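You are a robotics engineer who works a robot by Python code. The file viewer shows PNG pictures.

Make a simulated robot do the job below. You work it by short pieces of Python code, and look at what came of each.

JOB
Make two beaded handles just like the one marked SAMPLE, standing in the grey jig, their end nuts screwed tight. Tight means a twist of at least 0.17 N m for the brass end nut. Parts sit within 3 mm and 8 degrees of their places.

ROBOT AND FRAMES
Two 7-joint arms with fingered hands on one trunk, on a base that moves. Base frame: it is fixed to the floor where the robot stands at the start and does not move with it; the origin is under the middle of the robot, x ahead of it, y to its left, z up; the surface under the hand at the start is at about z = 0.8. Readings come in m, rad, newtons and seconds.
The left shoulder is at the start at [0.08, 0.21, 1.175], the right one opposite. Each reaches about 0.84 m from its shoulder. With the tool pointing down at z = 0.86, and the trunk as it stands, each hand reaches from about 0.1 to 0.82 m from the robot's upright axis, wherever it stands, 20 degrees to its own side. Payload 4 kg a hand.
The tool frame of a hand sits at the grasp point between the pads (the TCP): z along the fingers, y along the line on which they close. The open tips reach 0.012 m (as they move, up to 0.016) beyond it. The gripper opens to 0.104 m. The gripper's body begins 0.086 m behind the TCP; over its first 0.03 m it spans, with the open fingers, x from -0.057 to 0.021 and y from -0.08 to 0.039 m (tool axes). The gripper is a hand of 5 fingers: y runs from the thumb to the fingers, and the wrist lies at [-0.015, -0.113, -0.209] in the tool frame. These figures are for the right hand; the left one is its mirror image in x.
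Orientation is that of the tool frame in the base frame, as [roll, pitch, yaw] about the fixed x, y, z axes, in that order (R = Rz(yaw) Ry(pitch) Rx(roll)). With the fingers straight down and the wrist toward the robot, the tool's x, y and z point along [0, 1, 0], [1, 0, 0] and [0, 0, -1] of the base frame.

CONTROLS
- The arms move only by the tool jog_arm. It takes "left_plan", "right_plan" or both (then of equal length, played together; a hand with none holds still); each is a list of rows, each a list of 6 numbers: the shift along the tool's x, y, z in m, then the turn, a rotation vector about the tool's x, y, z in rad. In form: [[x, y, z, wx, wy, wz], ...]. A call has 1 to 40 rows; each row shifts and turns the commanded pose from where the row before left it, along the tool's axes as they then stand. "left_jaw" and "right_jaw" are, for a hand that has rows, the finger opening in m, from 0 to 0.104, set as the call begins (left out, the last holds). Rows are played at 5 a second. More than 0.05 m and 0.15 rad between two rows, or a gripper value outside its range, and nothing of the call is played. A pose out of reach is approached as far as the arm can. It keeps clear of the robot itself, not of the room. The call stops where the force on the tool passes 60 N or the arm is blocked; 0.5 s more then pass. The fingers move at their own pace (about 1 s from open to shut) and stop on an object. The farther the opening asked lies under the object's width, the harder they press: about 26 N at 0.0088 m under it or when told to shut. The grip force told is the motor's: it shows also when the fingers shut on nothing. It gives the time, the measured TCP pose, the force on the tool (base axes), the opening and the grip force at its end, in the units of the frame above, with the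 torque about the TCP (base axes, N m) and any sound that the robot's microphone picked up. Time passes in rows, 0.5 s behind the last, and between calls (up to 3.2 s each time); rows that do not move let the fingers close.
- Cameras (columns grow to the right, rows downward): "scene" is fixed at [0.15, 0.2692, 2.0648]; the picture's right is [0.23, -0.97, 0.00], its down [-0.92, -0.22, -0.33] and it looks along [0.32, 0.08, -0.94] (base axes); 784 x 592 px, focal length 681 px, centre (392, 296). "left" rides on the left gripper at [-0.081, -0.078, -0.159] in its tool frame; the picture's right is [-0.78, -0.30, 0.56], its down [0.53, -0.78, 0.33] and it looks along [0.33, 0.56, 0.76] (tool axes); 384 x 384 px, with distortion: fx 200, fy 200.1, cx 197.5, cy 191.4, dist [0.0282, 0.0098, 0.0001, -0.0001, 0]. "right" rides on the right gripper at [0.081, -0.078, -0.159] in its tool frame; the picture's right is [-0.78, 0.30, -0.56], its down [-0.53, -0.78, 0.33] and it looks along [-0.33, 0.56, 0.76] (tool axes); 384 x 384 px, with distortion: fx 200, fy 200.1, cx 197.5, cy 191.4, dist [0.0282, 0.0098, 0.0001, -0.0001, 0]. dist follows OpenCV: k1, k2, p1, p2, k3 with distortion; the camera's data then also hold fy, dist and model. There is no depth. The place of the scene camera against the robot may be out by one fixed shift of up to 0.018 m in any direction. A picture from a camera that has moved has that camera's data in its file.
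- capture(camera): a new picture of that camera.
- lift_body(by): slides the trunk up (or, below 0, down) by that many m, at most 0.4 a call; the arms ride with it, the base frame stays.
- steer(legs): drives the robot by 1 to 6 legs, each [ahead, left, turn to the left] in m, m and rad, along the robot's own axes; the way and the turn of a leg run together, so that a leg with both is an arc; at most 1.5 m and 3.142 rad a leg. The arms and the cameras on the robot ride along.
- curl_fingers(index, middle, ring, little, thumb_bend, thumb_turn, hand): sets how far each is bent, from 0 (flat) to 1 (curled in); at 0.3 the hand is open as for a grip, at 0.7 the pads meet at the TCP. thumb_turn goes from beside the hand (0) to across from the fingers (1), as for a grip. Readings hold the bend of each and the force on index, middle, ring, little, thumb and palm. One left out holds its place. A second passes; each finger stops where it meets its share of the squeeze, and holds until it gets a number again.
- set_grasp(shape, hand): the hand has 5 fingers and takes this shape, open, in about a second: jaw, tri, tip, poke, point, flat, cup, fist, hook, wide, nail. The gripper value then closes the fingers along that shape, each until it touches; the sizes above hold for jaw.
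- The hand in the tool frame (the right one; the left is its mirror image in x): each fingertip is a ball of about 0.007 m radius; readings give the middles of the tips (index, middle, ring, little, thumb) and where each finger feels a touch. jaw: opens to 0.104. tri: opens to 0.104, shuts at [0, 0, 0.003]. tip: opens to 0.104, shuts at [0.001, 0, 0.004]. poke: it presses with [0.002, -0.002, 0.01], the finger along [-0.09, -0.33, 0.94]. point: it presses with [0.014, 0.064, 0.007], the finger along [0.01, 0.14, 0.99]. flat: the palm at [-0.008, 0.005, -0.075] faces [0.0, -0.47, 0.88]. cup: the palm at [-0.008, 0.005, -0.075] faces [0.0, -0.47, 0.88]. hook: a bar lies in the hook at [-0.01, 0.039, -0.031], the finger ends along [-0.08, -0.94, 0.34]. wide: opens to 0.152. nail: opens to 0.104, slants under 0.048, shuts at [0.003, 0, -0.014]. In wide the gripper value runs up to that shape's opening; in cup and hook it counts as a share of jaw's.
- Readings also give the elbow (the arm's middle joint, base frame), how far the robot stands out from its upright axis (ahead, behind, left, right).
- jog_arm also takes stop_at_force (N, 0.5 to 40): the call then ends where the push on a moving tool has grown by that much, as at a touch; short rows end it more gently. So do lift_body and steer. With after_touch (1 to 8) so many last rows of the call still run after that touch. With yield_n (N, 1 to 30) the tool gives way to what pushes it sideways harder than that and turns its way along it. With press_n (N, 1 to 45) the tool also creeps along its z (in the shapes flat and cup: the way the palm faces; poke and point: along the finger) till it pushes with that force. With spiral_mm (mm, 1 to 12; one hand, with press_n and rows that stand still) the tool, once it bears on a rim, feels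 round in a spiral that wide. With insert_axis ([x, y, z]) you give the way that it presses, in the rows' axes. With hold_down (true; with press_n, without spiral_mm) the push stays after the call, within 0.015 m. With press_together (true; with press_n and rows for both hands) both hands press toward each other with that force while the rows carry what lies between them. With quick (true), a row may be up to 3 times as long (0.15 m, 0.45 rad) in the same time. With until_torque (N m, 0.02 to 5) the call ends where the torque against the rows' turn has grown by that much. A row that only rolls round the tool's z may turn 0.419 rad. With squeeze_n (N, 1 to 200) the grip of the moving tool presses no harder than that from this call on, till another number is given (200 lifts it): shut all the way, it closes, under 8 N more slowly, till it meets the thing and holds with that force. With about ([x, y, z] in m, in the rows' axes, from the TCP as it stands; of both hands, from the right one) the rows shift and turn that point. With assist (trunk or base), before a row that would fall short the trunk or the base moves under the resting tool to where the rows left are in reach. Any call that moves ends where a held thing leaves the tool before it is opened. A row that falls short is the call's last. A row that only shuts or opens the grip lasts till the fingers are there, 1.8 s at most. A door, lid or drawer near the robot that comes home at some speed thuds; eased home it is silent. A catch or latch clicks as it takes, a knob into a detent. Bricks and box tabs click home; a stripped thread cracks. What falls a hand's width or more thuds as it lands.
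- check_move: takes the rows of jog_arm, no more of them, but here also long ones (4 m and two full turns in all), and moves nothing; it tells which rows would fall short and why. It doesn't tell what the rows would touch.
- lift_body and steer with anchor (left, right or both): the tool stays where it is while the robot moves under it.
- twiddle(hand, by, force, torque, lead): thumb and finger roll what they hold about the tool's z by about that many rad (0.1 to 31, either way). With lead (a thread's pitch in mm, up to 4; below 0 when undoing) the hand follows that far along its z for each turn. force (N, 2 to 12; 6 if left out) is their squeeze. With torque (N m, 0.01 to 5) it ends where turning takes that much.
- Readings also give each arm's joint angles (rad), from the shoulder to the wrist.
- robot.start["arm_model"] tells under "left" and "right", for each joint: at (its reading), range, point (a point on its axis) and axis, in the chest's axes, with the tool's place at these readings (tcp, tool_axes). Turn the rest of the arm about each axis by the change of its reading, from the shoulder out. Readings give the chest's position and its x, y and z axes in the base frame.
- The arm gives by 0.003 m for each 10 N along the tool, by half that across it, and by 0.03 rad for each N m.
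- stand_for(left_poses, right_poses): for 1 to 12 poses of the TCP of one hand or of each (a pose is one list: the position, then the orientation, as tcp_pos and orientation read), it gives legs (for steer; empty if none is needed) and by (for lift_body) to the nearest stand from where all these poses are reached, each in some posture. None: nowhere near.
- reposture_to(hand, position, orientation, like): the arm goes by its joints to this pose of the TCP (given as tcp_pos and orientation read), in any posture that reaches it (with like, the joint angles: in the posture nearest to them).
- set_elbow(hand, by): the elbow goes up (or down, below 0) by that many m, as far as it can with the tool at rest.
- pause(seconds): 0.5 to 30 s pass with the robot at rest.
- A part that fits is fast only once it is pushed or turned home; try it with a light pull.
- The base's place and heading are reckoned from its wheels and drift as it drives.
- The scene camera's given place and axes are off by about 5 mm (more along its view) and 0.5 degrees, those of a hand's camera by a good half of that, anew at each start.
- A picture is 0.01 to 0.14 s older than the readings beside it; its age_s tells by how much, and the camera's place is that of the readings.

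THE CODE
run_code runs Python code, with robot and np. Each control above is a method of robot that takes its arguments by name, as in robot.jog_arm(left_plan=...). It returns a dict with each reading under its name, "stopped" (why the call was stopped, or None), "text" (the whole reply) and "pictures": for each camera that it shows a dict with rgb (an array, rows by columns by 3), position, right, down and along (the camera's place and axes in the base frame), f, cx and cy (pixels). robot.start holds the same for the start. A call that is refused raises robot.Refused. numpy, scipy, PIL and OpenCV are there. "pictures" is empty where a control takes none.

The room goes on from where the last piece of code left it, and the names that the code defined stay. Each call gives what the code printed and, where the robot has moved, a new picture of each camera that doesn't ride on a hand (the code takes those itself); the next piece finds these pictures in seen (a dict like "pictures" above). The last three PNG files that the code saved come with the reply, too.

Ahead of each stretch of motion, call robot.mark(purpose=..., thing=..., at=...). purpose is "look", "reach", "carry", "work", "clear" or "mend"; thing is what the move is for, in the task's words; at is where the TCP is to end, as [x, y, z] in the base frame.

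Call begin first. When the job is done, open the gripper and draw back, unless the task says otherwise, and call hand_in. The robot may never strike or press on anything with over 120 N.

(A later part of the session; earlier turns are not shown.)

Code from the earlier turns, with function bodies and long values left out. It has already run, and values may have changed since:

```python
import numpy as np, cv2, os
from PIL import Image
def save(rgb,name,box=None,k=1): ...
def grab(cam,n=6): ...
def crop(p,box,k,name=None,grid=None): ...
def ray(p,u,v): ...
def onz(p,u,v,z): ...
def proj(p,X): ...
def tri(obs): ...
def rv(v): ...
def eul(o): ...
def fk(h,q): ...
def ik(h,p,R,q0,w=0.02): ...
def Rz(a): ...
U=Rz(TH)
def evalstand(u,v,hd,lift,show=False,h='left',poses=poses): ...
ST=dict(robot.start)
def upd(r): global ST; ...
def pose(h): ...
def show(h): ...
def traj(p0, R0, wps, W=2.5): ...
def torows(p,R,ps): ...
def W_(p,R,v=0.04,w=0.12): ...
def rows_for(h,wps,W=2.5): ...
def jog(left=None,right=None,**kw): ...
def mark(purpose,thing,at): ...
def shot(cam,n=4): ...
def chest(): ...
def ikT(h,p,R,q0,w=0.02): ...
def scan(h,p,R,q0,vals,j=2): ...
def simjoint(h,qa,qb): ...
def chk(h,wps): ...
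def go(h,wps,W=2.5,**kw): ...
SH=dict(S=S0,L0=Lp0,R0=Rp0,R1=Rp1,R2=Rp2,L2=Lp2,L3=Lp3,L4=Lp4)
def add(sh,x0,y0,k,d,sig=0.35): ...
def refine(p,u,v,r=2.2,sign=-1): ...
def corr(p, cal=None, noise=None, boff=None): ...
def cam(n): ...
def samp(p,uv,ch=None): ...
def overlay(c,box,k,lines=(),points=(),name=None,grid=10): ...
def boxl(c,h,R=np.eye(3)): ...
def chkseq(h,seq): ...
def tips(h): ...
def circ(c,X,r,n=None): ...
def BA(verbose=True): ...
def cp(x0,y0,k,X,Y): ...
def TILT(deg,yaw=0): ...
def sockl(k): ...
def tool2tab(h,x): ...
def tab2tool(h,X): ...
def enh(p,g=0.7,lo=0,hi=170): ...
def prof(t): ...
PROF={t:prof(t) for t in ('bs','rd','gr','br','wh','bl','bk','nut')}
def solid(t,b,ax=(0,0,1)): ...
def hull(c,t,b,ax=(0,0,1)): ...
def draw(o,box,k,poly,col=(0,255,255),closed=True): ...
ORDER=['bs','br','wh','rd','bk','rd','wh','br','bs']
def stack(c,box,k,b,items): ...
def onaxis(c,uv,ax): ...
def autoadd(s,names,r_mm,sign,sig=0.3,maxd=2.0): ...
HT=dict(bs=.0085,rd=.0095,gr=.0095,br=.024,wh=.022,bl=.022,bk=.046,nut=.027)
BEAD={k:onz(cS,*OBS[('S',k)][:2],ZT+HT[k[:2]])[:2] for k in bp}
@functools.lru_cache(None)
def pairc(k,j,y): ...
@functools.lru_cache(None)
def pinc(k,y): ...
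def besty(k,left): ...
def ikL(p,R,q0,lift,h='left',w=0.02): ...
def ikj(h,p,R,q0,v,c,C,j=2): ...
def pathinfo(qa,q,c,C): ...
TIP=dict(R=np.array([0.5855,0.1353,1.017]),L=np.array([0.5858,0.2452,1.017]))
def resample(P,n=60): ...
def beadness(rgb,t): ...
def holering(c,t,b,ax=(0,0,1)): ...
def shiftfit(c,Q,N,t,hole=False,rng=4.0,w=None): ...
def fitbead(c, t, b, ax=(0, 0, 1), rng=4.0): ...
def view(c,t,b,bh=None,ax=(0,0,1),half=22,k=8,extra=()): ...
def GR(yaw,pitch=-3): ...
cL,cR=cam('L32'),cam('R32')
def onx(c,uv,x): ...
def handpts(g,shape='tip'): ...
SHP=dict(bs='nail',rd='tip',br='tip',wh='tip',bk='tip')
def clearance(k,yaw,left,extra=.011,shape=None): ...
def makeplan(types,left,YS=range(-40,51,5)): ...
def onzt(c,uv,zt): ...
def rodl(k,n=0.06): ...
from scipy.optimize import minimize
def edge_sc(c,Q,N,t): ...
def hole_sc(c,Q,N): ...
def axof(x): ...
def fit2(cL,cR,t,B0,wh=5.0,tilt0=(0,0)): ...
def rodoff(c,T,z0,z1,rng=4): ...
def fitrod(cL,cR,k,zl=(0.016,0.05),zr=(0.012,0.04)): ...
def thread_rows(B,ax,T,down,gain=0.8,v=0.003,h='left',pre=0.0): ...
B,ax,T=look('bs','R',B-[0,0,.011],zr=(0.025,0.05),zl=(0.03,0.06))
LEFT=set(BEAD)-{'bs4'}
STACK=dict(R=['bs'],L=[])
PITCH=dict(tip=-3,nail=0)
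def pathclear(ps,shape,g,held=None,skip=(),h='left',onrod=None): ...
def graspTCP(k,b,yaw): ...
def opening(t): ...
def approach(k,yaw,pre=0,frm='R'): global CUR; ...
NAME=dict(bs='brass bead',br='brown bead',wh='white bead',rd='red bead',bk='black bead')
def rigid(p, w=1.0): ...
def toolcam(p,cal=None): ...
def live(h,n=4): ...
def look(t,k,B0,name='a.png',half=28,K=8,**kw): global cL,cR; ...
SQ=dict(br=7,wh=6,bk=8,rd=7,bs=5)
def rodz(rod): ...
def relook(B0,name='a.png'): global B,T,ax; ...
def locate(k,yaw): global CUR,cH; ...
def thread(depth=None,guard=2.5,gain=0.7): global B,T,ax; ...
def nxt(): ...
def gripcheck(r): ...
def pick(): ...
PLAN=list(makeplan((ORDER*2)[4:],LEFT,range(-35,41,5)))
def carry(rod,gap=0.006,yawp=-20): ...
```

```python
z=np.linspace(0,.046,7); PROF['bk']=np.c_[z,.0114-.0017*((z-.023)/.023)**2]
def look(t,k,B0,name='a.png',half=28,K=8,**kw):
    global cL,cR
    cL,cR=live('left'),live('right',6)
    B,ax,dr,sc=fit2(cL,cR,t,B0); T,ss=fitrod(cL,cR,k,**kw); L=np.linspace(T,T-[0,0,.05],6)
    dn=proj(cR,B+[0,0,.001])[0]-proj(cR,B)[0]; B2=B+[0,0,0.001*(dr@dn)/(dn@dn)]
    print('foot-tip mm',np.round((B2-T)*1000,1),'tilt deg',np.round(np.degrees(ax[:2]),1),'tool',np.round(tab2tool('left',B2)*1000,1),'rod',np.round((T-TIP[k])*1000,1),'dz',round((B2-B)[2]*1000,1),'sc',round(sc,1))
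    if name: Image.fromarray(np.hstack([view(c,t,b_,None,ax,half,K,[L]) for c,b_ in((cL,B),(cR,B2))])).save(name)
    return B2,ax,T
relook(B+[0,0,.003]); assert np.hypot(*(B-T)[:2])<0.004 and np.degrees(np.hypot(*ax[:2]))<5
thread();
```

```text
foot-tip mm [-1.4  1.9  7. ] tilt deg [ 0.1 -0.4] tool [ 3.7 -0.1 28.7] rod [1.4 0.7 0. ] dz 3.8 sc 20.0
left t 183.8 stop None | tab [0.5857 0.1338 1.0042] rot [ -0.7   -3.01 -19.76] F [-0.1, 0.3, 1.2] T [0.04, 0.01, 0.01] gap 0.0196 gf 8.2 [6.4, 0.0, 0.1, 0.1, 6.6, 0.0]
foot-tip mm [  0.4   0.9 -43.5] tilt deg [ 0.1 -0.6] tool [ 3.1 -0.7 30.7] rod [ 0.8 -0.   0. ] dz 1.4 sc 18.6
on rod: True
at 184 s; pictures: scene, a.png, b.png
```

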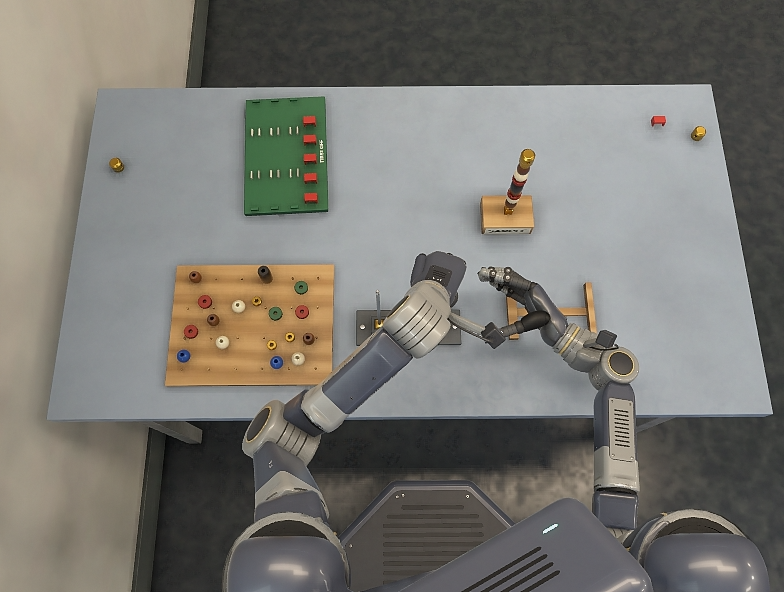

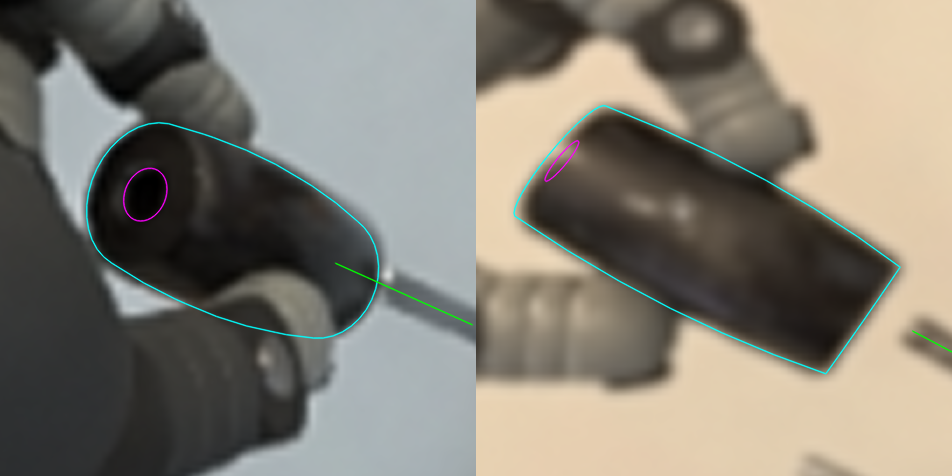

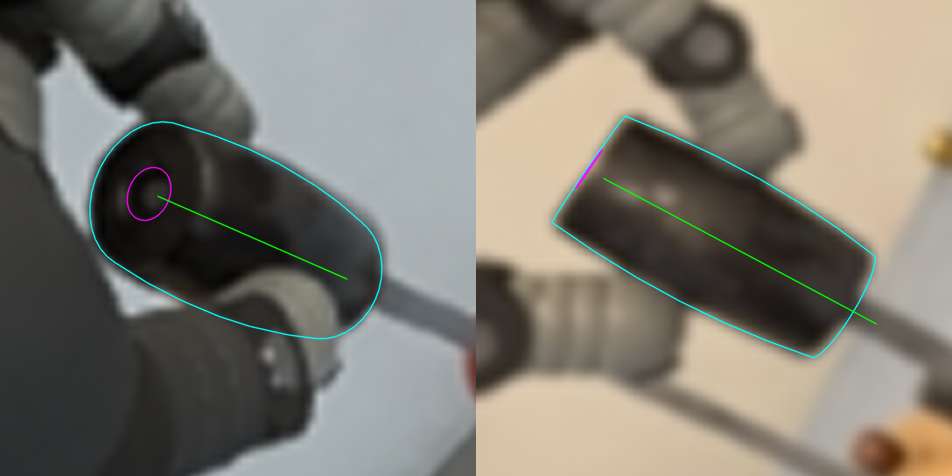

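```python
STACK['R'].append('bk'); nxt()
```

```text
clear (0.0119, 'rd3') rows 20
left t 189.1 stop None | tab [0.5803 0.606  0.8198] rot [-0.02 -0.29 39.88] F [-0.6, -1.2, 0.3] T [0.0, 0.0, 0.02] gap 0.037 gf 0.0 [0.0, 0.0, 0.0, 0.1, 0.1, 0.0]
[1.04, 0.379, -0.6, 1.388, 0.038, -1.072, 0.288] []
rd3 sil [1.7 2.3] hole [1.3 1.5] scores 5.3 0.33
at 189 s; pictures: scene, h.png
```

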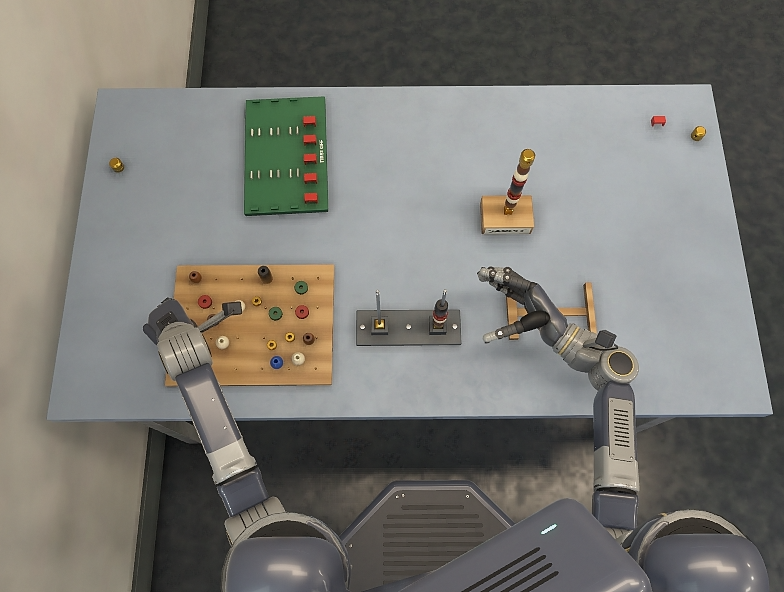

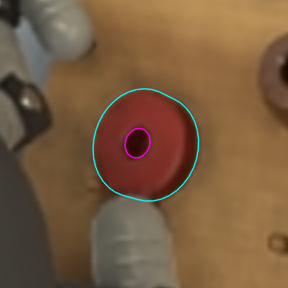

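```python
pick(); carry('R');
```

```text
left t 190.3 stop None | tab [0.5804 0.6059 0.8024] rot [ 0.22  0.24 39.82] F [-0.5, 0.4, -0.1] T [0.01, -0.03, 0.0] gap 0.037 gf 0.0 [0.0, 0.1, 0.1, 0.0, 0.1, 0.0]
left t 191.1 stop None | tab [0.581  0.6048 0.8015] rot [ 0.33 -0.04 39.88] F [0.5, 0.4, 3.5] T [0.01, -0.03, 0.02] gap 0.0372 gf 0.1 [2.8, 0.1, 0.0, 0.0, 0.6, 0.0]
left t 192.2 stop None | tab [0.5811 0.6046 0.8015] rot [ 0.22 -0.08 39.88] F [-0.1, 1.4, 2.6] T [0.02, -0.04, 0.02] gap 0.0234 gf 4.9 [3.1, 0.0, 0.0, 0.0, 1.4, 0.1]
touch [[-0.005, 0.0133, -0.0097], [-0.0011, -0.0153, -0.0135]] tips [[-0.0032, 0.0168, -0.0139], [-0.002, -0.0212, -0.0152]]
Traceback (most recent call last):
  File "code95", line 2, in <module>
    pick(); carry('R');
    ~~~~^^
  File "code85", line 13, in pick
    print('touch',[x for x in (r.get('left_touch') or []) if x],'tips',np.array(r['left_fingertips'])[[0,4]].tolist()); gripcheck(r); return r
                                                                                                                        ~~~~~~~~~^^^
  File "code82", line 4, in gripcheck
    assert tc and tc[0] and tc[4] and f[0]>2 and f[4]>2 and abs(tc[0][1]-tc[4][1]-w)<0.005,'grip'
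           ^^^^^^^^^^^^^^^^^^^^^^^^^^^^^^^^^^^^^^^^^^^^^^^^^^^^^^^^^^^^^^^^^^^^^^^^^^^^^^^
AssertionError: grip
at 192 s; pictures: scene
```

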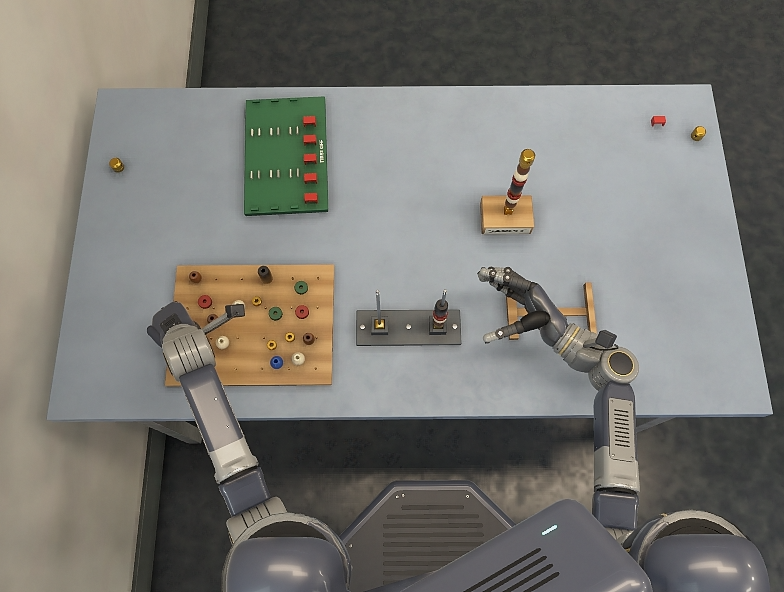

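```python
r=upd(robot.pause(seconds=0.5)); show('left'); print(r.get('left_touch'))
c=live('left'); a,bh=fitbead(c,'rd',CUR['b']); print(tab2tool('left',a),tab2tool('left',bh)); Image.fromarray(view(c,'rd',a,bh,half=30,k=7)).save('a.png')
```

```text
left t 192.7 stop None | tab [0.5808 0.6048 0.8014] rot [ 0.22 -0.08 39.88] F [0.4, 1.2, 3.7] T [0.02, -0.04, 0.01] gap 0.0213 gf 5.0 [7.4, 0.0, 0.0, 0.0, 5.6, 0.1]
[[-0.003, 0.0135, -0.0111], None, None, None, [-0.0015, -0.014, -0.0138]]
[-0.0009 -0.0007 -0.0081] [-0.0012 -0.0011 -0.0081]
at 193 s; pictures: scene, a.png
```

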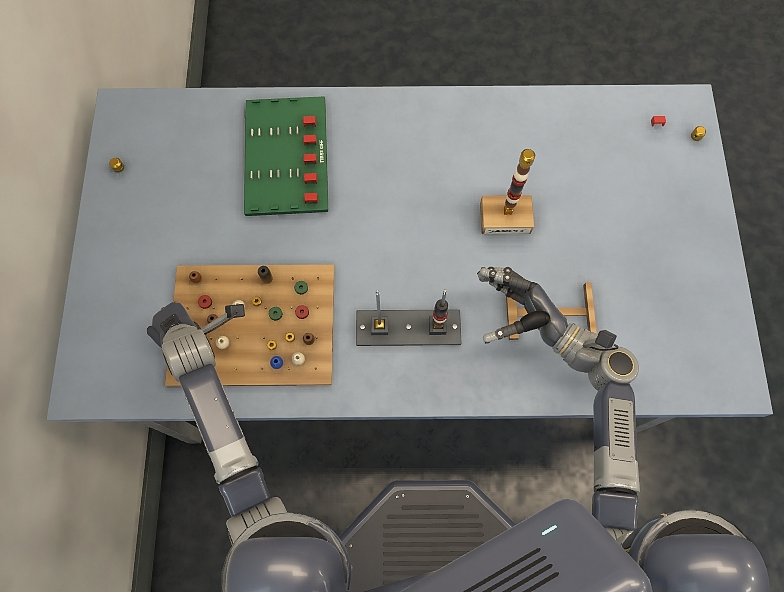

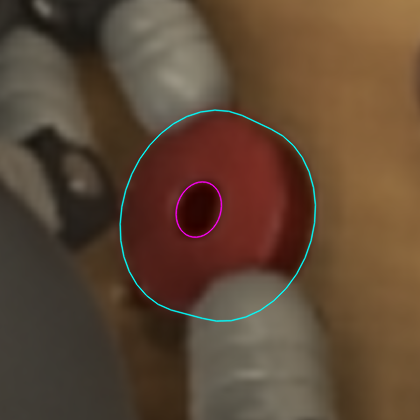

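```python
def pick():
    k=CUR['k']; t=k[:2]; assert CUR['ok']; g,Rg=graspTCP(k,CUR['b'],CUR['yaw']); mark('reach',NAME[t],g)
    z0=tool2tab('left',[0,0,0])[2]
    if t in('bs','rd'):
        zs=g[2]+(0.002 if t=='bs' else 0.001)
        go('left',[W_([g[0],g[1],z0-0.006],Rg,0.008),W_([g[0],g[1],zs],Rg,0.01)],W=1.5)
        jog(left=[[0.]*6]*3,press_n=3.2)
        r=jog(left=[[0.]*6]*6,left_jaw=0.0,squeeze_n=SQ[t],press_n=3.2)
    else:
        go('left',[W_([g[0],g[1],z0-0.008],Rg,0.008),W_(g,Rg,0.01)],W=1.5)
        r=jog(left=[[0.]*6]*2,left_jaw=0.0,squeeze_n=SQ[t])
    print('touch',[x for x in (r.get('left_touch') or []) if x],'tips',np.array(r['left_fingertips'])[[0,4]].tolist()); gripcheck(r); return r
gripcheck(r); CUR['foot'][2]=-0.0065; carry('R');
```

```text
clear (0.0145, 'R') rows 21
left t 197.4 stop None | tab [0.5881 0.1359 1.016 ] rot [ -0.09  -0.19 -19.88] F [-0.7, -0.7, -0.2] T [0.02, 0.03, 0.03] gap 0.0201 gf 2.9 [4.1, 0.0, 0.0, 0.0, 4.3, 0.1]
[[-0.0015, 0.0119, -0.0127], [-0.0005, -0.0124, -0.014]]
foot-tip mm [0.8 1.1 7. ] tilt deg [ 2.4 -0.3] tool [-0.3 -0.3 -8. ] rod [ 0.7 -0.8  0. ] dz 1.2 sc 20.9
at 197 s; pictures: scene, a.png
```

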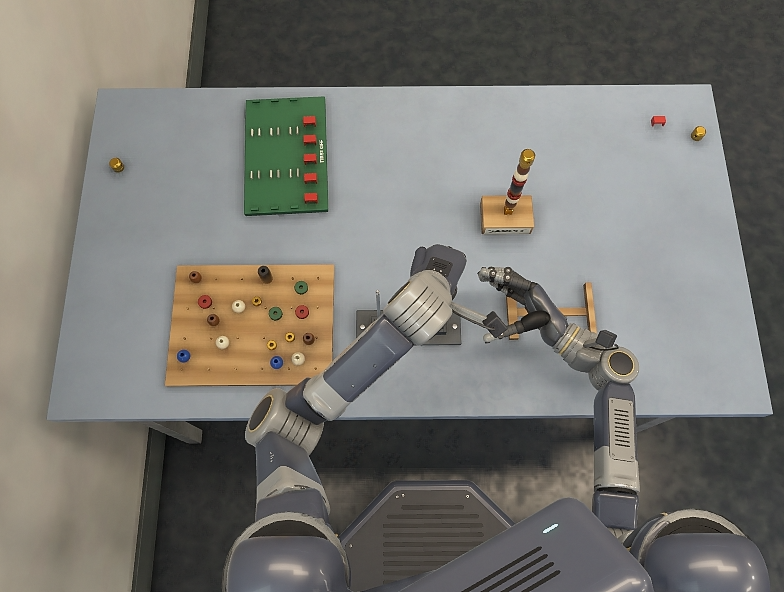

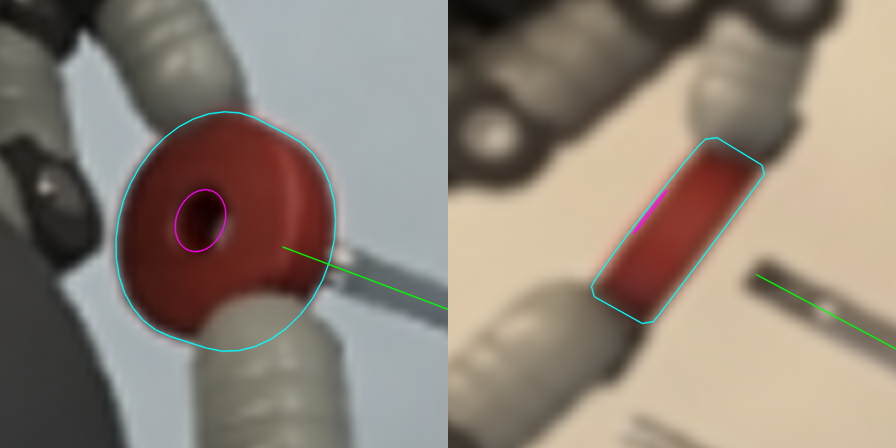

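```python
def done():
    assert CUR['on']; STACK[CUR['rod']].append(CUR['k'][:2]); print(STACK)
def cyclecheck(k,yaw,rod):
    g,Rg=graspTCP(k,BEAD[k],yaw); Rp=GR(-20,0); p=tool2tab('left',[0,0,0]); mid=[0.586+(g[0]-0.586)*0.3,min(0.345,g[1]-0.04),1.04]
    return chkseq('left',[([p[0],p[1],1.043],Rp),(mid,GR(-20+(yaw+20)*.4,0)),(g+[0,0,.06],Rg),(g,Rg),(g+[0,0,.06],Rg),(mid,GR(-20+(yaw+20)*.4,0)),([*TIP[rod][:2],1.05],Rp),([*TIP[rod][:2],1.0],Rp)])
thread(); done()
tx=cyclecheck(*PLAN[0][:2],'R'); print(tx); assert tx.startswith('every')
nxt()
```

```text
left t 199.1 stop None | tab [0.5867 0.1353 0.9968] rot [ -0.3   -1.68 -19.94] F [0.7, 0.2, 0.4] T [-0.05, 0.02, 0.03] gap 0.0201 gf 2.8 [4.1, 0.0, 0.1, 0.1, 4.3, 0.0]
foot-tip mm [ -0.6  -0.6 -12.6] tilt deg [1.2 1.7] tool [ 0.1  0.3 -7.6] rod [1.1 0.5 0. ] dz 1.5 sc 18.8
on rod: True
{'R': ['bs', 'br', 'wh', 'rd', 'bk', 'rd'], 'L': []}
every row is in reach
clear (0.0094, 'wh4') rows 18
left t 204.0 stop None | tab [0.5236 0.398  0.8485] rot [ 1.16 -2.85 40.09] F [-0.3, 0.1, 0.9] T [0.0, -0.02, -0.01] gap 0.0326 gf 0.1 [0.0, 0.0, 0.0, 0.1, 0.0, 0.1]
[0.834, -0.101, -0.785, 1.897, -0.487, -1.257, 0.648] []
wh4 sil [ 0.8 -0.1] hole [ 0.8 -1. ] scores 8.7 0.25
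at 204 s; pictures: scene, b.png, h.png
```

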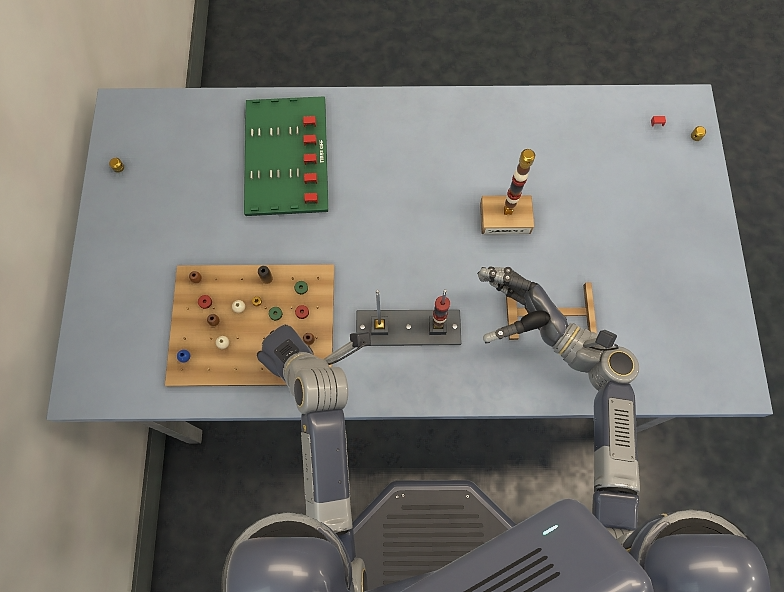

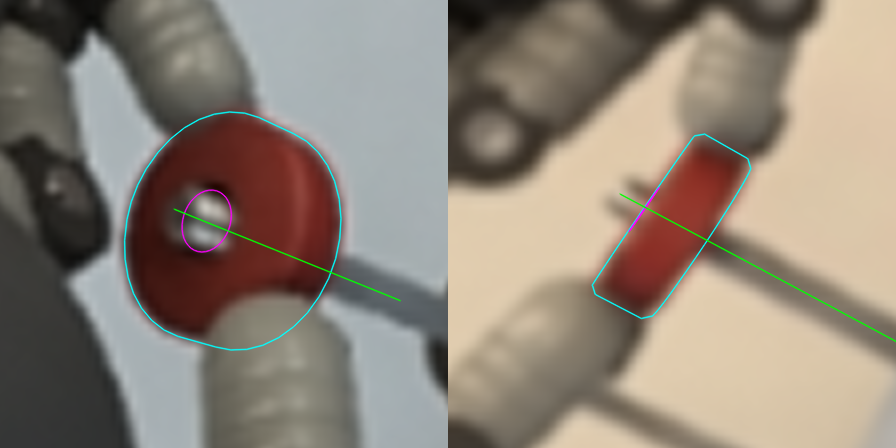

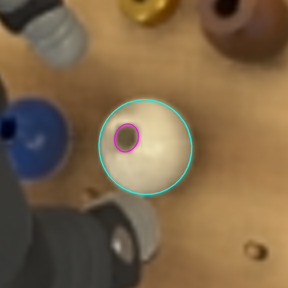

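```python
def edge_sc(c,Q,N,t):
    a=samp(c,Q-0.9*N); b=samp(c,Q+0.9*N); g=np.sqrt(np.linalg.norm(a-b,axis=-1)+1); i=samp(c,Q-1.6*N); o=samp(c,Q+1.6*N)
    sg=lambda x:1/(1+np.exp(-np.clip(x,-30,30))); ch=lambda x:(x[...,0]-x[...,2])/(x.sum(-1)+30)
    if t=='wh' and c['position'][2]>1.1 and c.get('hand')=='left':
        g=np.sqrt(np.clip((a[...,0]-a[...,2])-(b[...,0]-b[...,2]),0,None)*2+1); return (g*sg((ch(i)-0.03)/.01)).mean()
    if t=='wh' and c.get('hand')=='right':
        w=np.median(ch(samp(c,Q+3*N))); return (g*sg((ch(i)-w+0.005)/.006)).mean()
    return (g*beadness(i,t)*(1-0.8*beadness(o,t))).mean()
def fit2(cL,cR,t,B0,wh=5.0,tilt0=(0,0)):
    h=PROF[t][-1,0]; M=np.array(B0,float)+[0,0,h/2]
    def coarse(c,rng):
        Q,N=resample(hull(c,t,B0)); g=np.arange(-rng,rng+.01,0.75); D=np.stack(np.meshgrid(g,g),-1).reshape(-1,2)
        return D[np.argmax([edge_sc(c,Q+d,N,t) for d in D])]
    dl=coarse(cL,3.75); dr=coarse(cR,4.5)
    M,e=tri([(cL,*(proj(cL,M)[0]+dl)),(cR,*(proj(cR,M)[0]+dr))])
    def parts(x):
        ax=axof(np.r_[0,0,0,x[3:5]*0.05]); return M+x[:3]*1e-3-ax*h/2,ax
    def f(x):
        B,ax=parts(x); s=edge_sc(cL,*resample(hull(cL,t,B,ax)),t); Q,N=resample(hull(cR,t,B,ax)); s+=edge_sc(cR,Q+x[5]*dn,N,t)
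        if t!='nut': s+=wh*hole_sc(cL,*resample(holering(cL,t,B,ax),30))
        return -s+(0.04 if t=='wh' else 0.015)*(x[3]**2+x[4]**2)+0.05*x[5]**2
    dn=proj(cR,M+[0,0,.001])[0]-proj(cR,M)[0]; dn/=np.linalg.norm(dn)
    best=None
    for st in ([0,0],[2,0],[-2,0],[0,2],[0,-2]):
        x0=np.r_[0,0,0,np.array(st)+np.array(tilt0)/0.05,0]; r=minimize(f,x0,method='Nelder-Mead',options=dict(initial_simplex=np.vstack([x0,x0+np.eye(6)*0.8]),xatol=0.03,fatol=0.002,maxfev=500))
        if best is None or r.fun<best.fun: best=r
    B,ax=parts(best.x); return B,ax,best.x[5]*dn,-best.fun
pick(); carry('R');
```

```text
left t 205.3 stop None | tab [0.5238 0.3977 0.8256] rot [ 1.16 -2.85 40.09] F [-0.4, -0.2, 0.6] T [0.02, -0.01, -0.02] gap 0.0326 gf 0.1 [0.1, 0.1, 0.0, 0.0, 0.0, 0.1]
left t 206.8 stop None | tab [0.5237 0.3975 0.8252] rot [ 1.16 -2.85 40.09] F [-0.3, 0.8, 0.3] T [-0.05, 0.0, -0.01] gap 0.0182 gf 6.0 [6.9, 0.0, 0.1, 0.0, 7.0, 0.0]
touch [[-0.0011, 0.0114, 0.0034], [0.0007, -0.0129, 0.0035]] tips [[-0.0015, 0.0161, 0.004], [0.0001, -0.0196, 0.0022]]
clear (0.0128, 'R') rows 18
left t 211.3 stop None | tab [0.5863 0.1376 1.0385] rot [ -0.81  -2.93 -20.1 ] F [-1.2, -1.1, -0.2] T [0.0, -0.04, 0.02] gap 0.0182 gf 6.3 [6.8, 0.1, 0.0, 0.0, 6.7, 0.0]
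[[-0.0011, 0.0105, 0.004], [0.0003, -0.013, 0.0031]]
foot-tip mm [-1.   0.7  6.5] tilt deg [-3.   0.2] tool [ 0.5 -0.4 15. ] rod [1.6 1.9 0. ] dz 0.8 sc 14.3
at 211 s; pictures: scene, a.png
```

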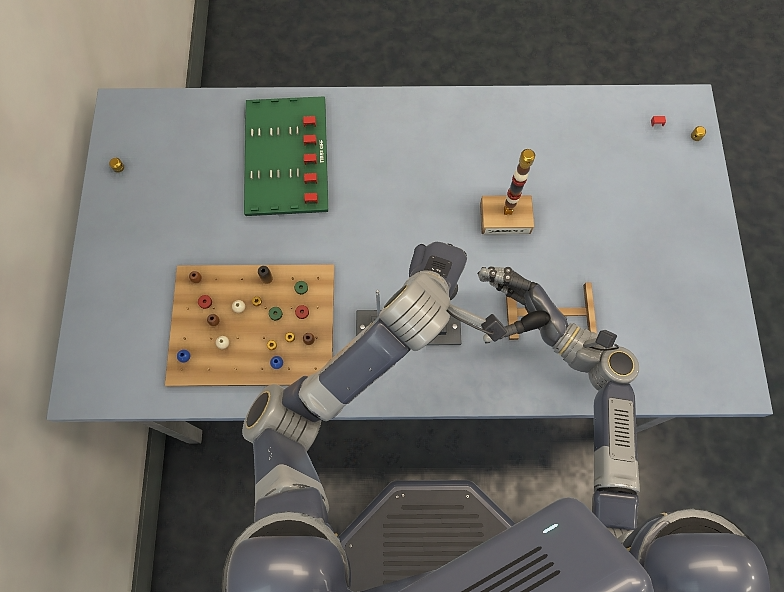

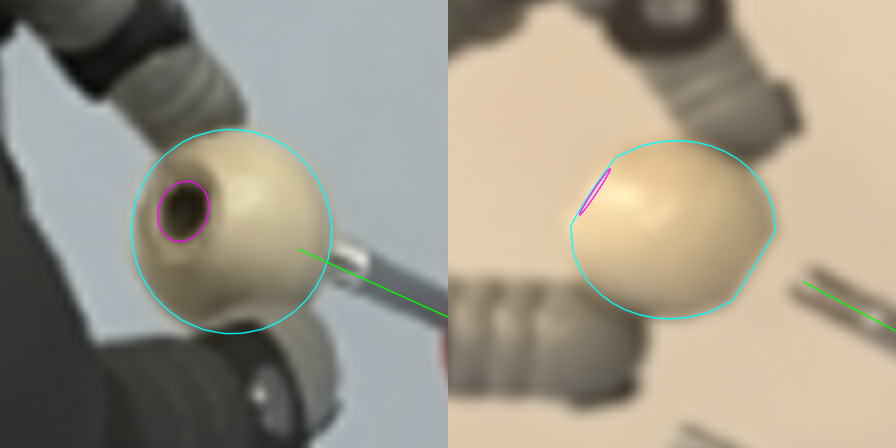

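```python
thread(); done()
tx=cyclecheck(*PLAN[0][:2],'R'); print(tx); assert tx.startswith('every')
nxt()
```

```text
left t 213.7 stop None | tab [0.5882 0.1362 1.0045] rot [ -0.81  -0.94 -20.1 ] F [0.4, -0.8, -0.8] T [0.03, -0.01, -0.03] gap 0.0176 gf 5.9 [6.5, 0.1, 0.0, 0.1, 6.4, 0.1]
foot-tip mm [  0.9   1.1 -27.6] tilt deg [-3.2  2.4] tool [-0.5 -0.9 15.1] rod [ 0.1 -0.7  0. ] dz -0.4 sc 12.4
on rod: True
{'R': ['bs', 'br', 'wh', 'rd', 'bk', 'rd', 'wh'], 'L': []}
every row is in reach
clear (0.0095, 'br1') rows 19
left t 220.0 stop None | tab [0.688  0.6006 0.8493] rot [ -0.44  -2.87 -14.95] F [-0.3, 0.4, -0.8] T [-0.01, 0.01, 0.0] gap 0.0297 gf 0.0 [0.0, 0.0, 0.1, 0.0, 0.1, 0.0]
[0.859, 0.853, -0.487, 0.75, 0.908, -1.079, -0.941] []
br1 sil [1.8 0.5] hole [0.5 0.1] scores 4.3 0.41
at 220 s; pictures: scene, b.png, h.png
```

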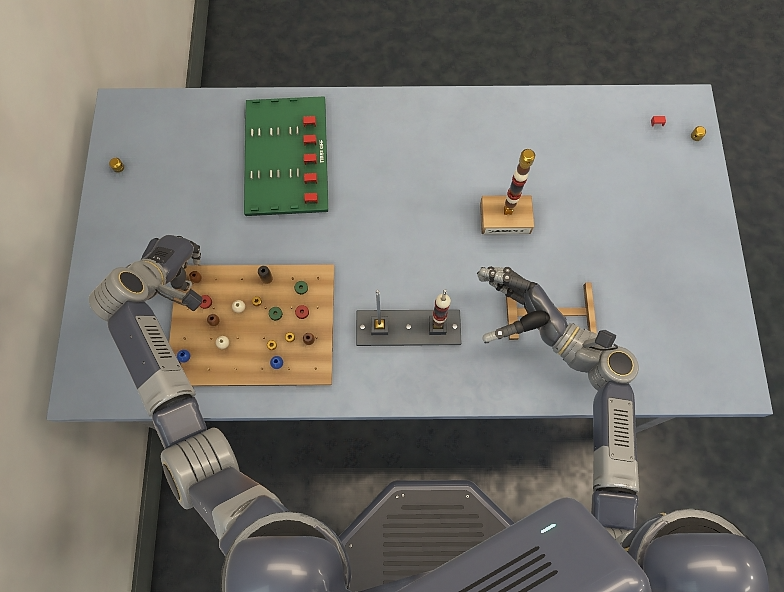

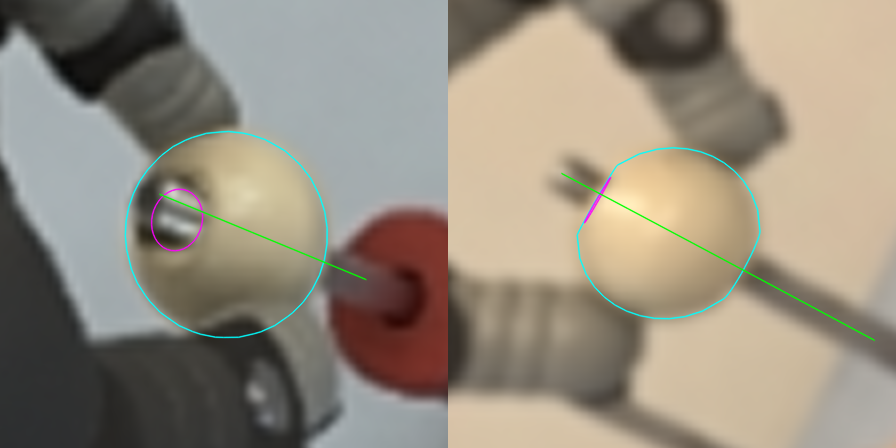

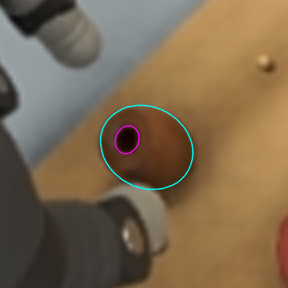

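```python
pick(); carry('R'); print(rodz('R'))
```

```text
left t 221.3 stop None | tab [0.6874 0.6007 0.8262] rot [ -0.44  -2.87 -14.95] F [1.1, -1.1, -0.3] T [0.0, -0.05, -0.05] gap 0.0297 gf 0.0 [0.0, 0.0, 0.0, 0.0, 0.1, 0.0]
left t 222.8 stop None | tab [0.6872 0.6007 0.8263] rot [ -0.44  -2.87 -14.95] F [-0.5, -0.5, -0.1] T [-0.03, -0.01, -0.04] gap 0.0186 gf 6.7 [5.7, 0.1, 0.1, 0.1, 5.8, 0.0]
touch [[0.0007, 0.0115, 0.004], [0.0021, -0.0118, 0.0038]] tips [[-0.0012, 0.0145, 0.0038], [0.0, -0.017, 0.0032]]
clear (0.0128, 'R') rows 21
left t 228.0 stop None | tab [0.5831 0.1367 1.0401] rot [ -0.5   -3.11 -20.22] F [0.0, -0.2, 0.9] T [0.01, 0.01, -0.02] gap 0.0177 gf 7.0 [5.8, 0.0, 0.0, 0.0, 5.7, 0.0]
[[0.0006, 0.0113, 0.0042], [0.0006, -0.0123, 0.0047]]
foot-tip mm [-1.7  2.6  4.6] tilt deg [-2.4  1.2] tool [ 1.3  0.5 18.5] rod [ 0.4 -0.6  0. ] dz -0.6 sc 18.8
0.04289999999999994
at 228 s; pictures: scene, a.png
```

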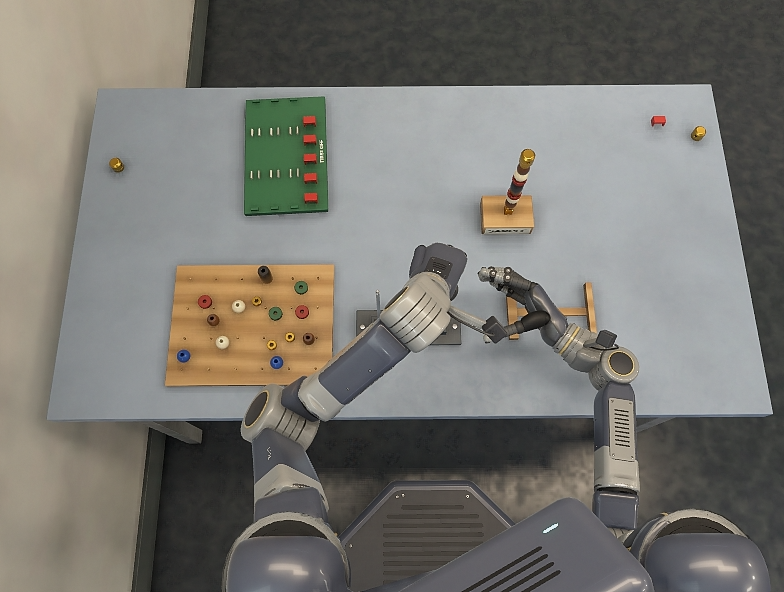

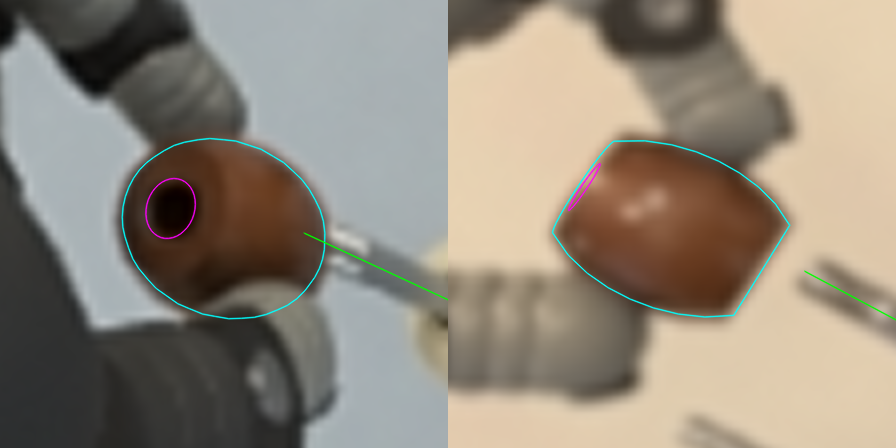

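```python
thread(0.035); done()
tx=cyclecheck(*PLAN[0][:2],'R'); print(tx); assert tx.startswith('every')
nxt()
SH['R40']=rigid(shot('right',6),.5); Image.fromarray(stack(cam('R40'),(85,180,225,290),6,[*TIP['R'][:2],0.834],STACK['R'])).save('a.png')
```

```text
left t 230.6 stop None | tab [0.5883 0.1349 0.9979] rot [ -0.18  -1.35 -20.17] F [0.3, 0.4, -0.9] T [0.0, -0.03, 0.0] gap 0.0177 gf 6.5 [5.8, 0.0, 0.0, 0.0, 5.8, 0.0]
foot-tip mm [ -0.9  -2.1 -36. ] tilt deg [3.1 3.1] tool [-0.7 -1.5 16.8] rod [1.6 1.3 0. ] dz -1.3 sc 14.3
on rod: True
{'R': ['bs', 'br', 'wh', 'rd', 'bk', 'rd', 'wh', 'br'], 'L': []}
every row is in reach
clear (0.0097, 'bl2') rows 17
left t 235.6 stop None | tab [0.5661 0.4163 0.819 ] rot [ 0.35 -0.    9.97] F [0.5, 0.0, -0.3] T [0.0, 0.02, 0.01] gap 0.0287 gf 0.0 [0.0, 0.0, 0.0, 0.0, 0.0, 0.1]
[0.958, 0.072, -0.717, 1.703, 0.079, -1.108, -0.059] []
bs2 sil [-0.5 -1.6] hole [-0.5 -1.6] scores 3.7 0.32
at 236 s; pictures: scene, b.png, h.png, a.png
```

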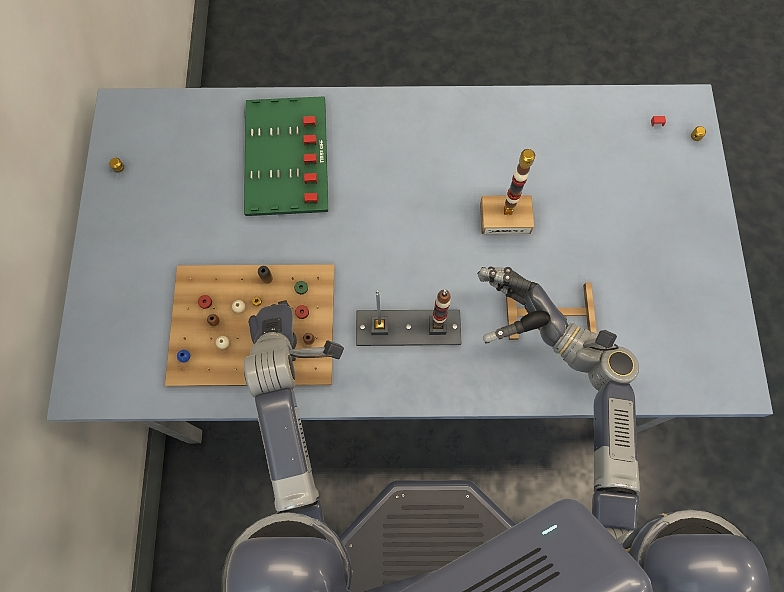

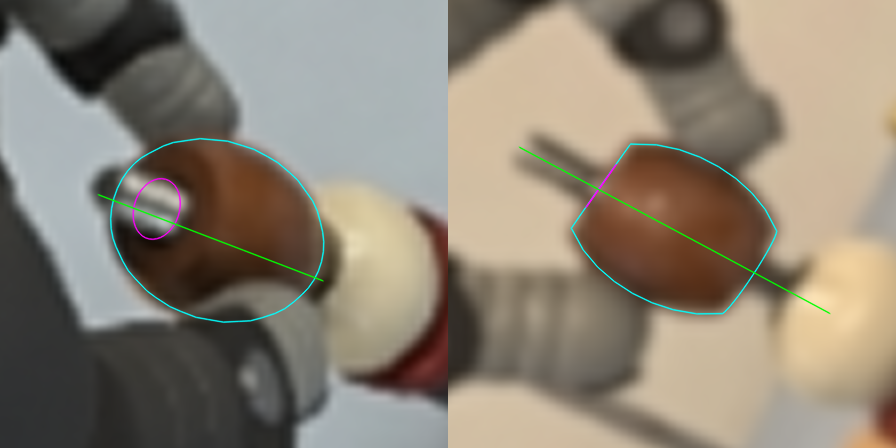

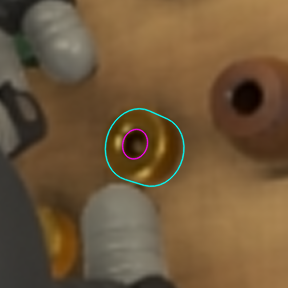

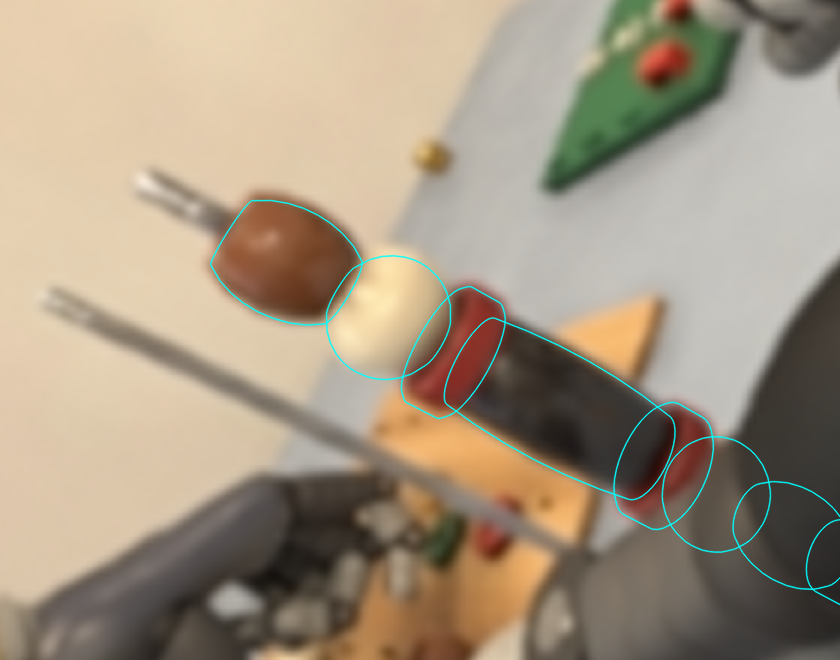

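```python
pick(); carry('R');
```

```text
left t 236.6 stop None | tab [0.5681 0.4157 0.806 ] rot [-0.23  0.01  9.97] F [0.8, 0.0, 0.1] T [0.02, 0.01, 0.02] gap 0.0287 gf 0.1 [0.1, 0.0, 0.1, 0.1, 0.0, 0.0]
left t 237.6 stop None | tab [0.5672 0.4166 0.8021] rot [-0.23  0.01  9.97] F [0.1, 0.4, 0.2] T [0.01, -0.01, 0.0] gap 0.0287 gf 0.1 [0.0, 0.1, 0.0, 0.0, 0.0, 0.0]
left t 240.2 stop None | tab [0.5671 0.4163 0.8018] rot [-0.21 -0.28 10.03] F [-0.2, 0.1, 4.1] T [-0.01, -0.07, 0.02] gap 0.0129 gf 5.4 [8.1, 0.1, 0.0, 0.0, 5.8, 0.0]
touch [[-0.0028, 0.0097, -0.0099], [-0.0025, -0.0103, -0.0147]] tips [[-0.003, 0.0133, -0.0139], [-0.0037, -0.0155, -0.0151]]
clear (0.0079, 'bl2') rows 18
left t 244.1 stop None | tab [0.5893 0.136  1.0184] rot [ -0.05   0.04 -20.05] F [-0.2, -0.4, 0.3] T [0.0, 0.02, -0.01] gap 0.0122 gf 4.8 [5.4, 0.1, 0.0, 0.0, 5.4, 0.0]
[[-0.0019, 0.008, -0.0121], [-0.0017, -0.0097, -0.0137]]
foot-tip mm [2.1 0.6 7.6] tilt deg [ 1.1 -0.1] tool [-0.1 -0.  -6.2] rod [ 0.8 -0.1  0. ] dz 1.0 sc 14.8
at 244 s; pictures: scene, a.png
```

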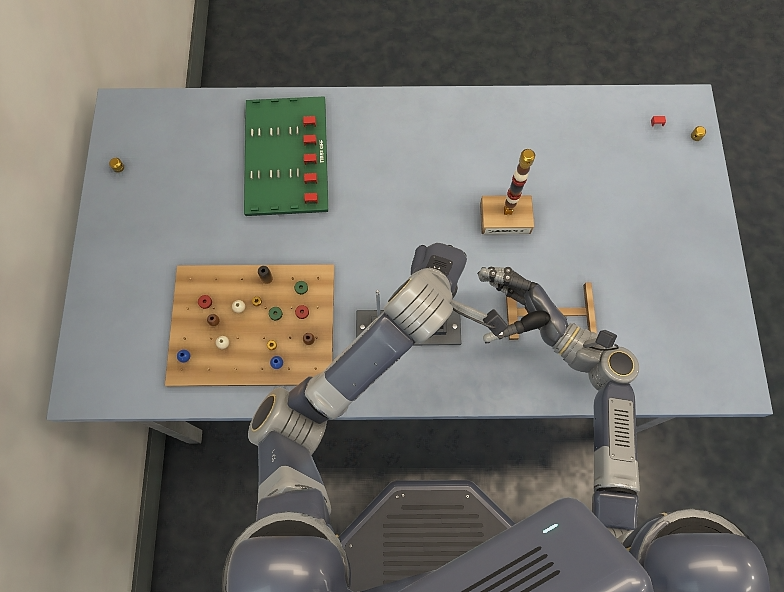

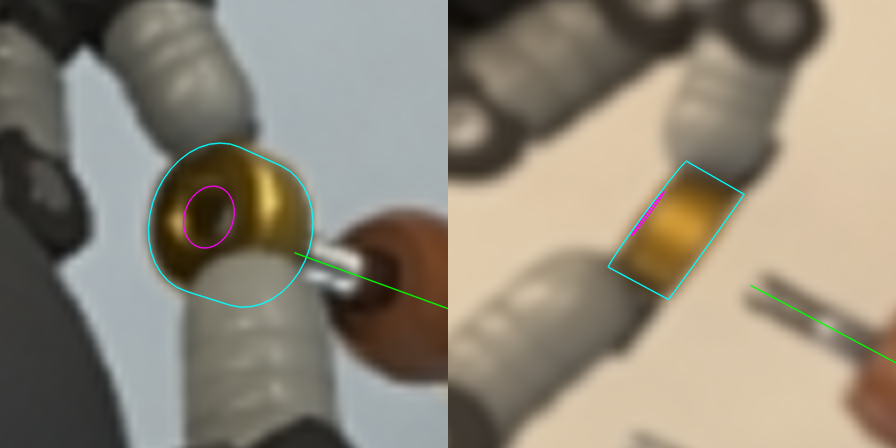

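```python
thread(0.0125)
if CUR['on'] or (T[2]-B[2]>0.009 and np.hypot(*(B[:2]-TIP['R'][:2]))<0.003 and ST['stopped'] is None):
    CUR['on']=True; done()
    tx=cyclecheck(*PLAN[0][:2],'L'); print(tx); assert tx.startswith('every')
    nxt()
```

```text
left t 245.9 stop None | tab [0.5857 0.1364 0.9996] rot [ -0.05   0.04 -20.05] F [0.1, 0.0, 0.2] T [0.01, 0.01, 0.01] gap 0.0122 gf 4.8 [5.5, 0.1, 0.0, 0.0, 5.5, 0.0]
foot-tip mm [ -1.3  -0.3 -12. ] tilt deg [2.3 2. ] tool [-0.1  0.4 -5.4] rod [1.  1.2 0. ] dz 0.9 sc 11.2
on rod: True
{'R': ['bs', 'br', 'wh', 'rd', 'bk', 'rd', 'wh', 'br', 'bs'], 'L': []}
every row is in reach
clear (0.0118, 'bl2') rows 17
left t 251.2 stop None | tab [0.5529 0.4505 0.8176] rot [  0.06   0.38 -34.95] F [-0.9, 0.4, 0.2] T [-0.01, 0.02, -0.03] gap 0.0269 gf 0.0 [0.0, 0.0, 0.0, 0.0, 0.0, 0.0]
[1.08, 0.312, -0.639, 1.468, 0.738, -1.389, -1.052] []
bs3 sil [0.3 0.8] hole [0.3 0.8] scores 4.4 0.27
at 251 s; pictures: scene, b.png, h.png
```

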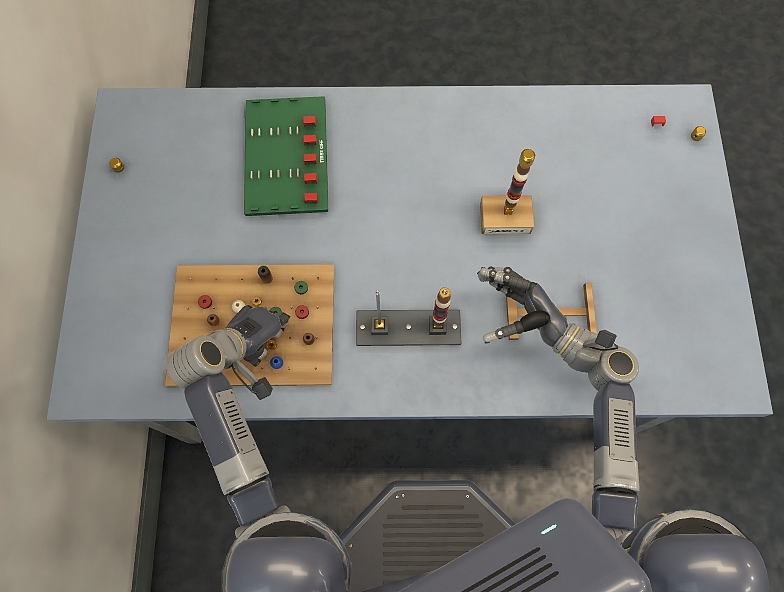

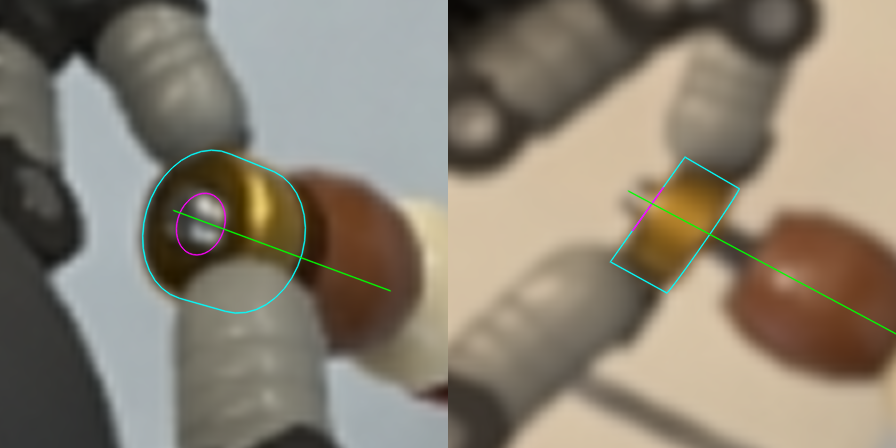

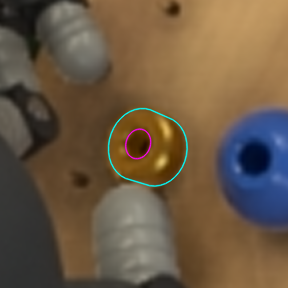

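```python
import inspect
print(PLAN, STACK, {k:v for k,v in CUR.items() if not hasattr(v,'shape') or v.size<10})
show('left'); show('right')
```

```text
[('br3', -30, 12), ('wh3', 5, 23), ('rd1', 0, 16), ('bk2', 5, 20), ('rd2', -35, 13), ('wh1', 5, 22), ('br4', 5, 20), ('bs1', -5, 16)] {'R': ['bs', 'br', 'wh', 'rd', 'bk', 'rd', 'wh', 'br', 'bs'], 'L': []} {'k': 'bs3', 'yaw': -35, 'b': array([0.5521, 0.4488, 0.8095]), 'ok': np.True_}
left t 251.2 stop None | tab [0.5529 0.4505 0.8176] rot [  0.06   0.38 -34.95] F [-0.9, 0.4, 0.2] T [-0.01, 0.02, -0.03] gap 0.0269 gf 0.0 [0.0, 0.0, 0.0, 0.0, 0.0, 0.0]
right t 251.2 stop None | tab [0.5842 0.0587 0.9451] rot [90.01 -0.07 -0.23] F [-1.0, -0.5, 0.0] T [-0.02, -0.02, 0.0] gap 0.1035 gf 0.0 [0.0, 0.0, 0.0, 0.1, 0.0, 0.1]
at 251 s; pictures: none, as the robot has not moved
```

```python
r=pick(); carry('L')
```

```text
left t 252.8 stop None | tab [0.5536 0.4464 0.805 ] rot [  0.36  -0.02 -34.95] F [-0.8, 0.1, 0.1] T [0.0, 0.02, 0.02] gap 0.0269 gf 0.1 [0.0, 0.0, 0.0, 0.0, 0.1, 0.0]
left t 253.8 stop None | tab [0.555  0.4475 0.8016] rot [  0.32  -0.14 -34.95] F [0.1, 0.1, 1.9] T [-0.03, -0.04, -0.03] gap 0.0277 gf 0.3 [2.0, 0.0, 0.0, 0.0, 0.0, 0.1]
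left t 255.5 stop None | tab [0.5555 0.4481 0.8009] rot [  0.32  -0.14 -34.95] F [-1.0, 0.2, 4.5] T [-0.07, -0.09, -0.01] gap 0.0139 gf 4.6 [9.2, 0.0, 0.0, 0.0, 6.1, 0.1]
touch [[-0.0031, 0.0117, -0.0104], [-0.0023, -0.0085, -0.0146]] tips [[-0.0039, 0.0127, -0.0137], [-0.0032, -0.0147, -0.0158]]
clear (0.0115, 'bl2') rows 16
left t 259.1 stop None | tab [0.5854 0.2477 1.0199] rot [ -0.2   -0.12 -19.94] F [-0.9, 0.3, 0.6] T [0.01, 0.01, -0.03] gap 0.0135 gf 5.9 [3.6, 0.0, 0.0, 0.0, 3.6, 0.0]
[[-0.0006, 0.0073, -0.0119], [-0.0011, -0.0089, -0.0146]]
foot-tip mm [-1.5  3.3 10.5] tilt deg [ 4.8 -0. ] tool [ 1.  -0.3 -7.6] rod [0.3 0.1 0. ] dz 1.9 sc 14.2
at 259 s; pictures: scene, a.png
```

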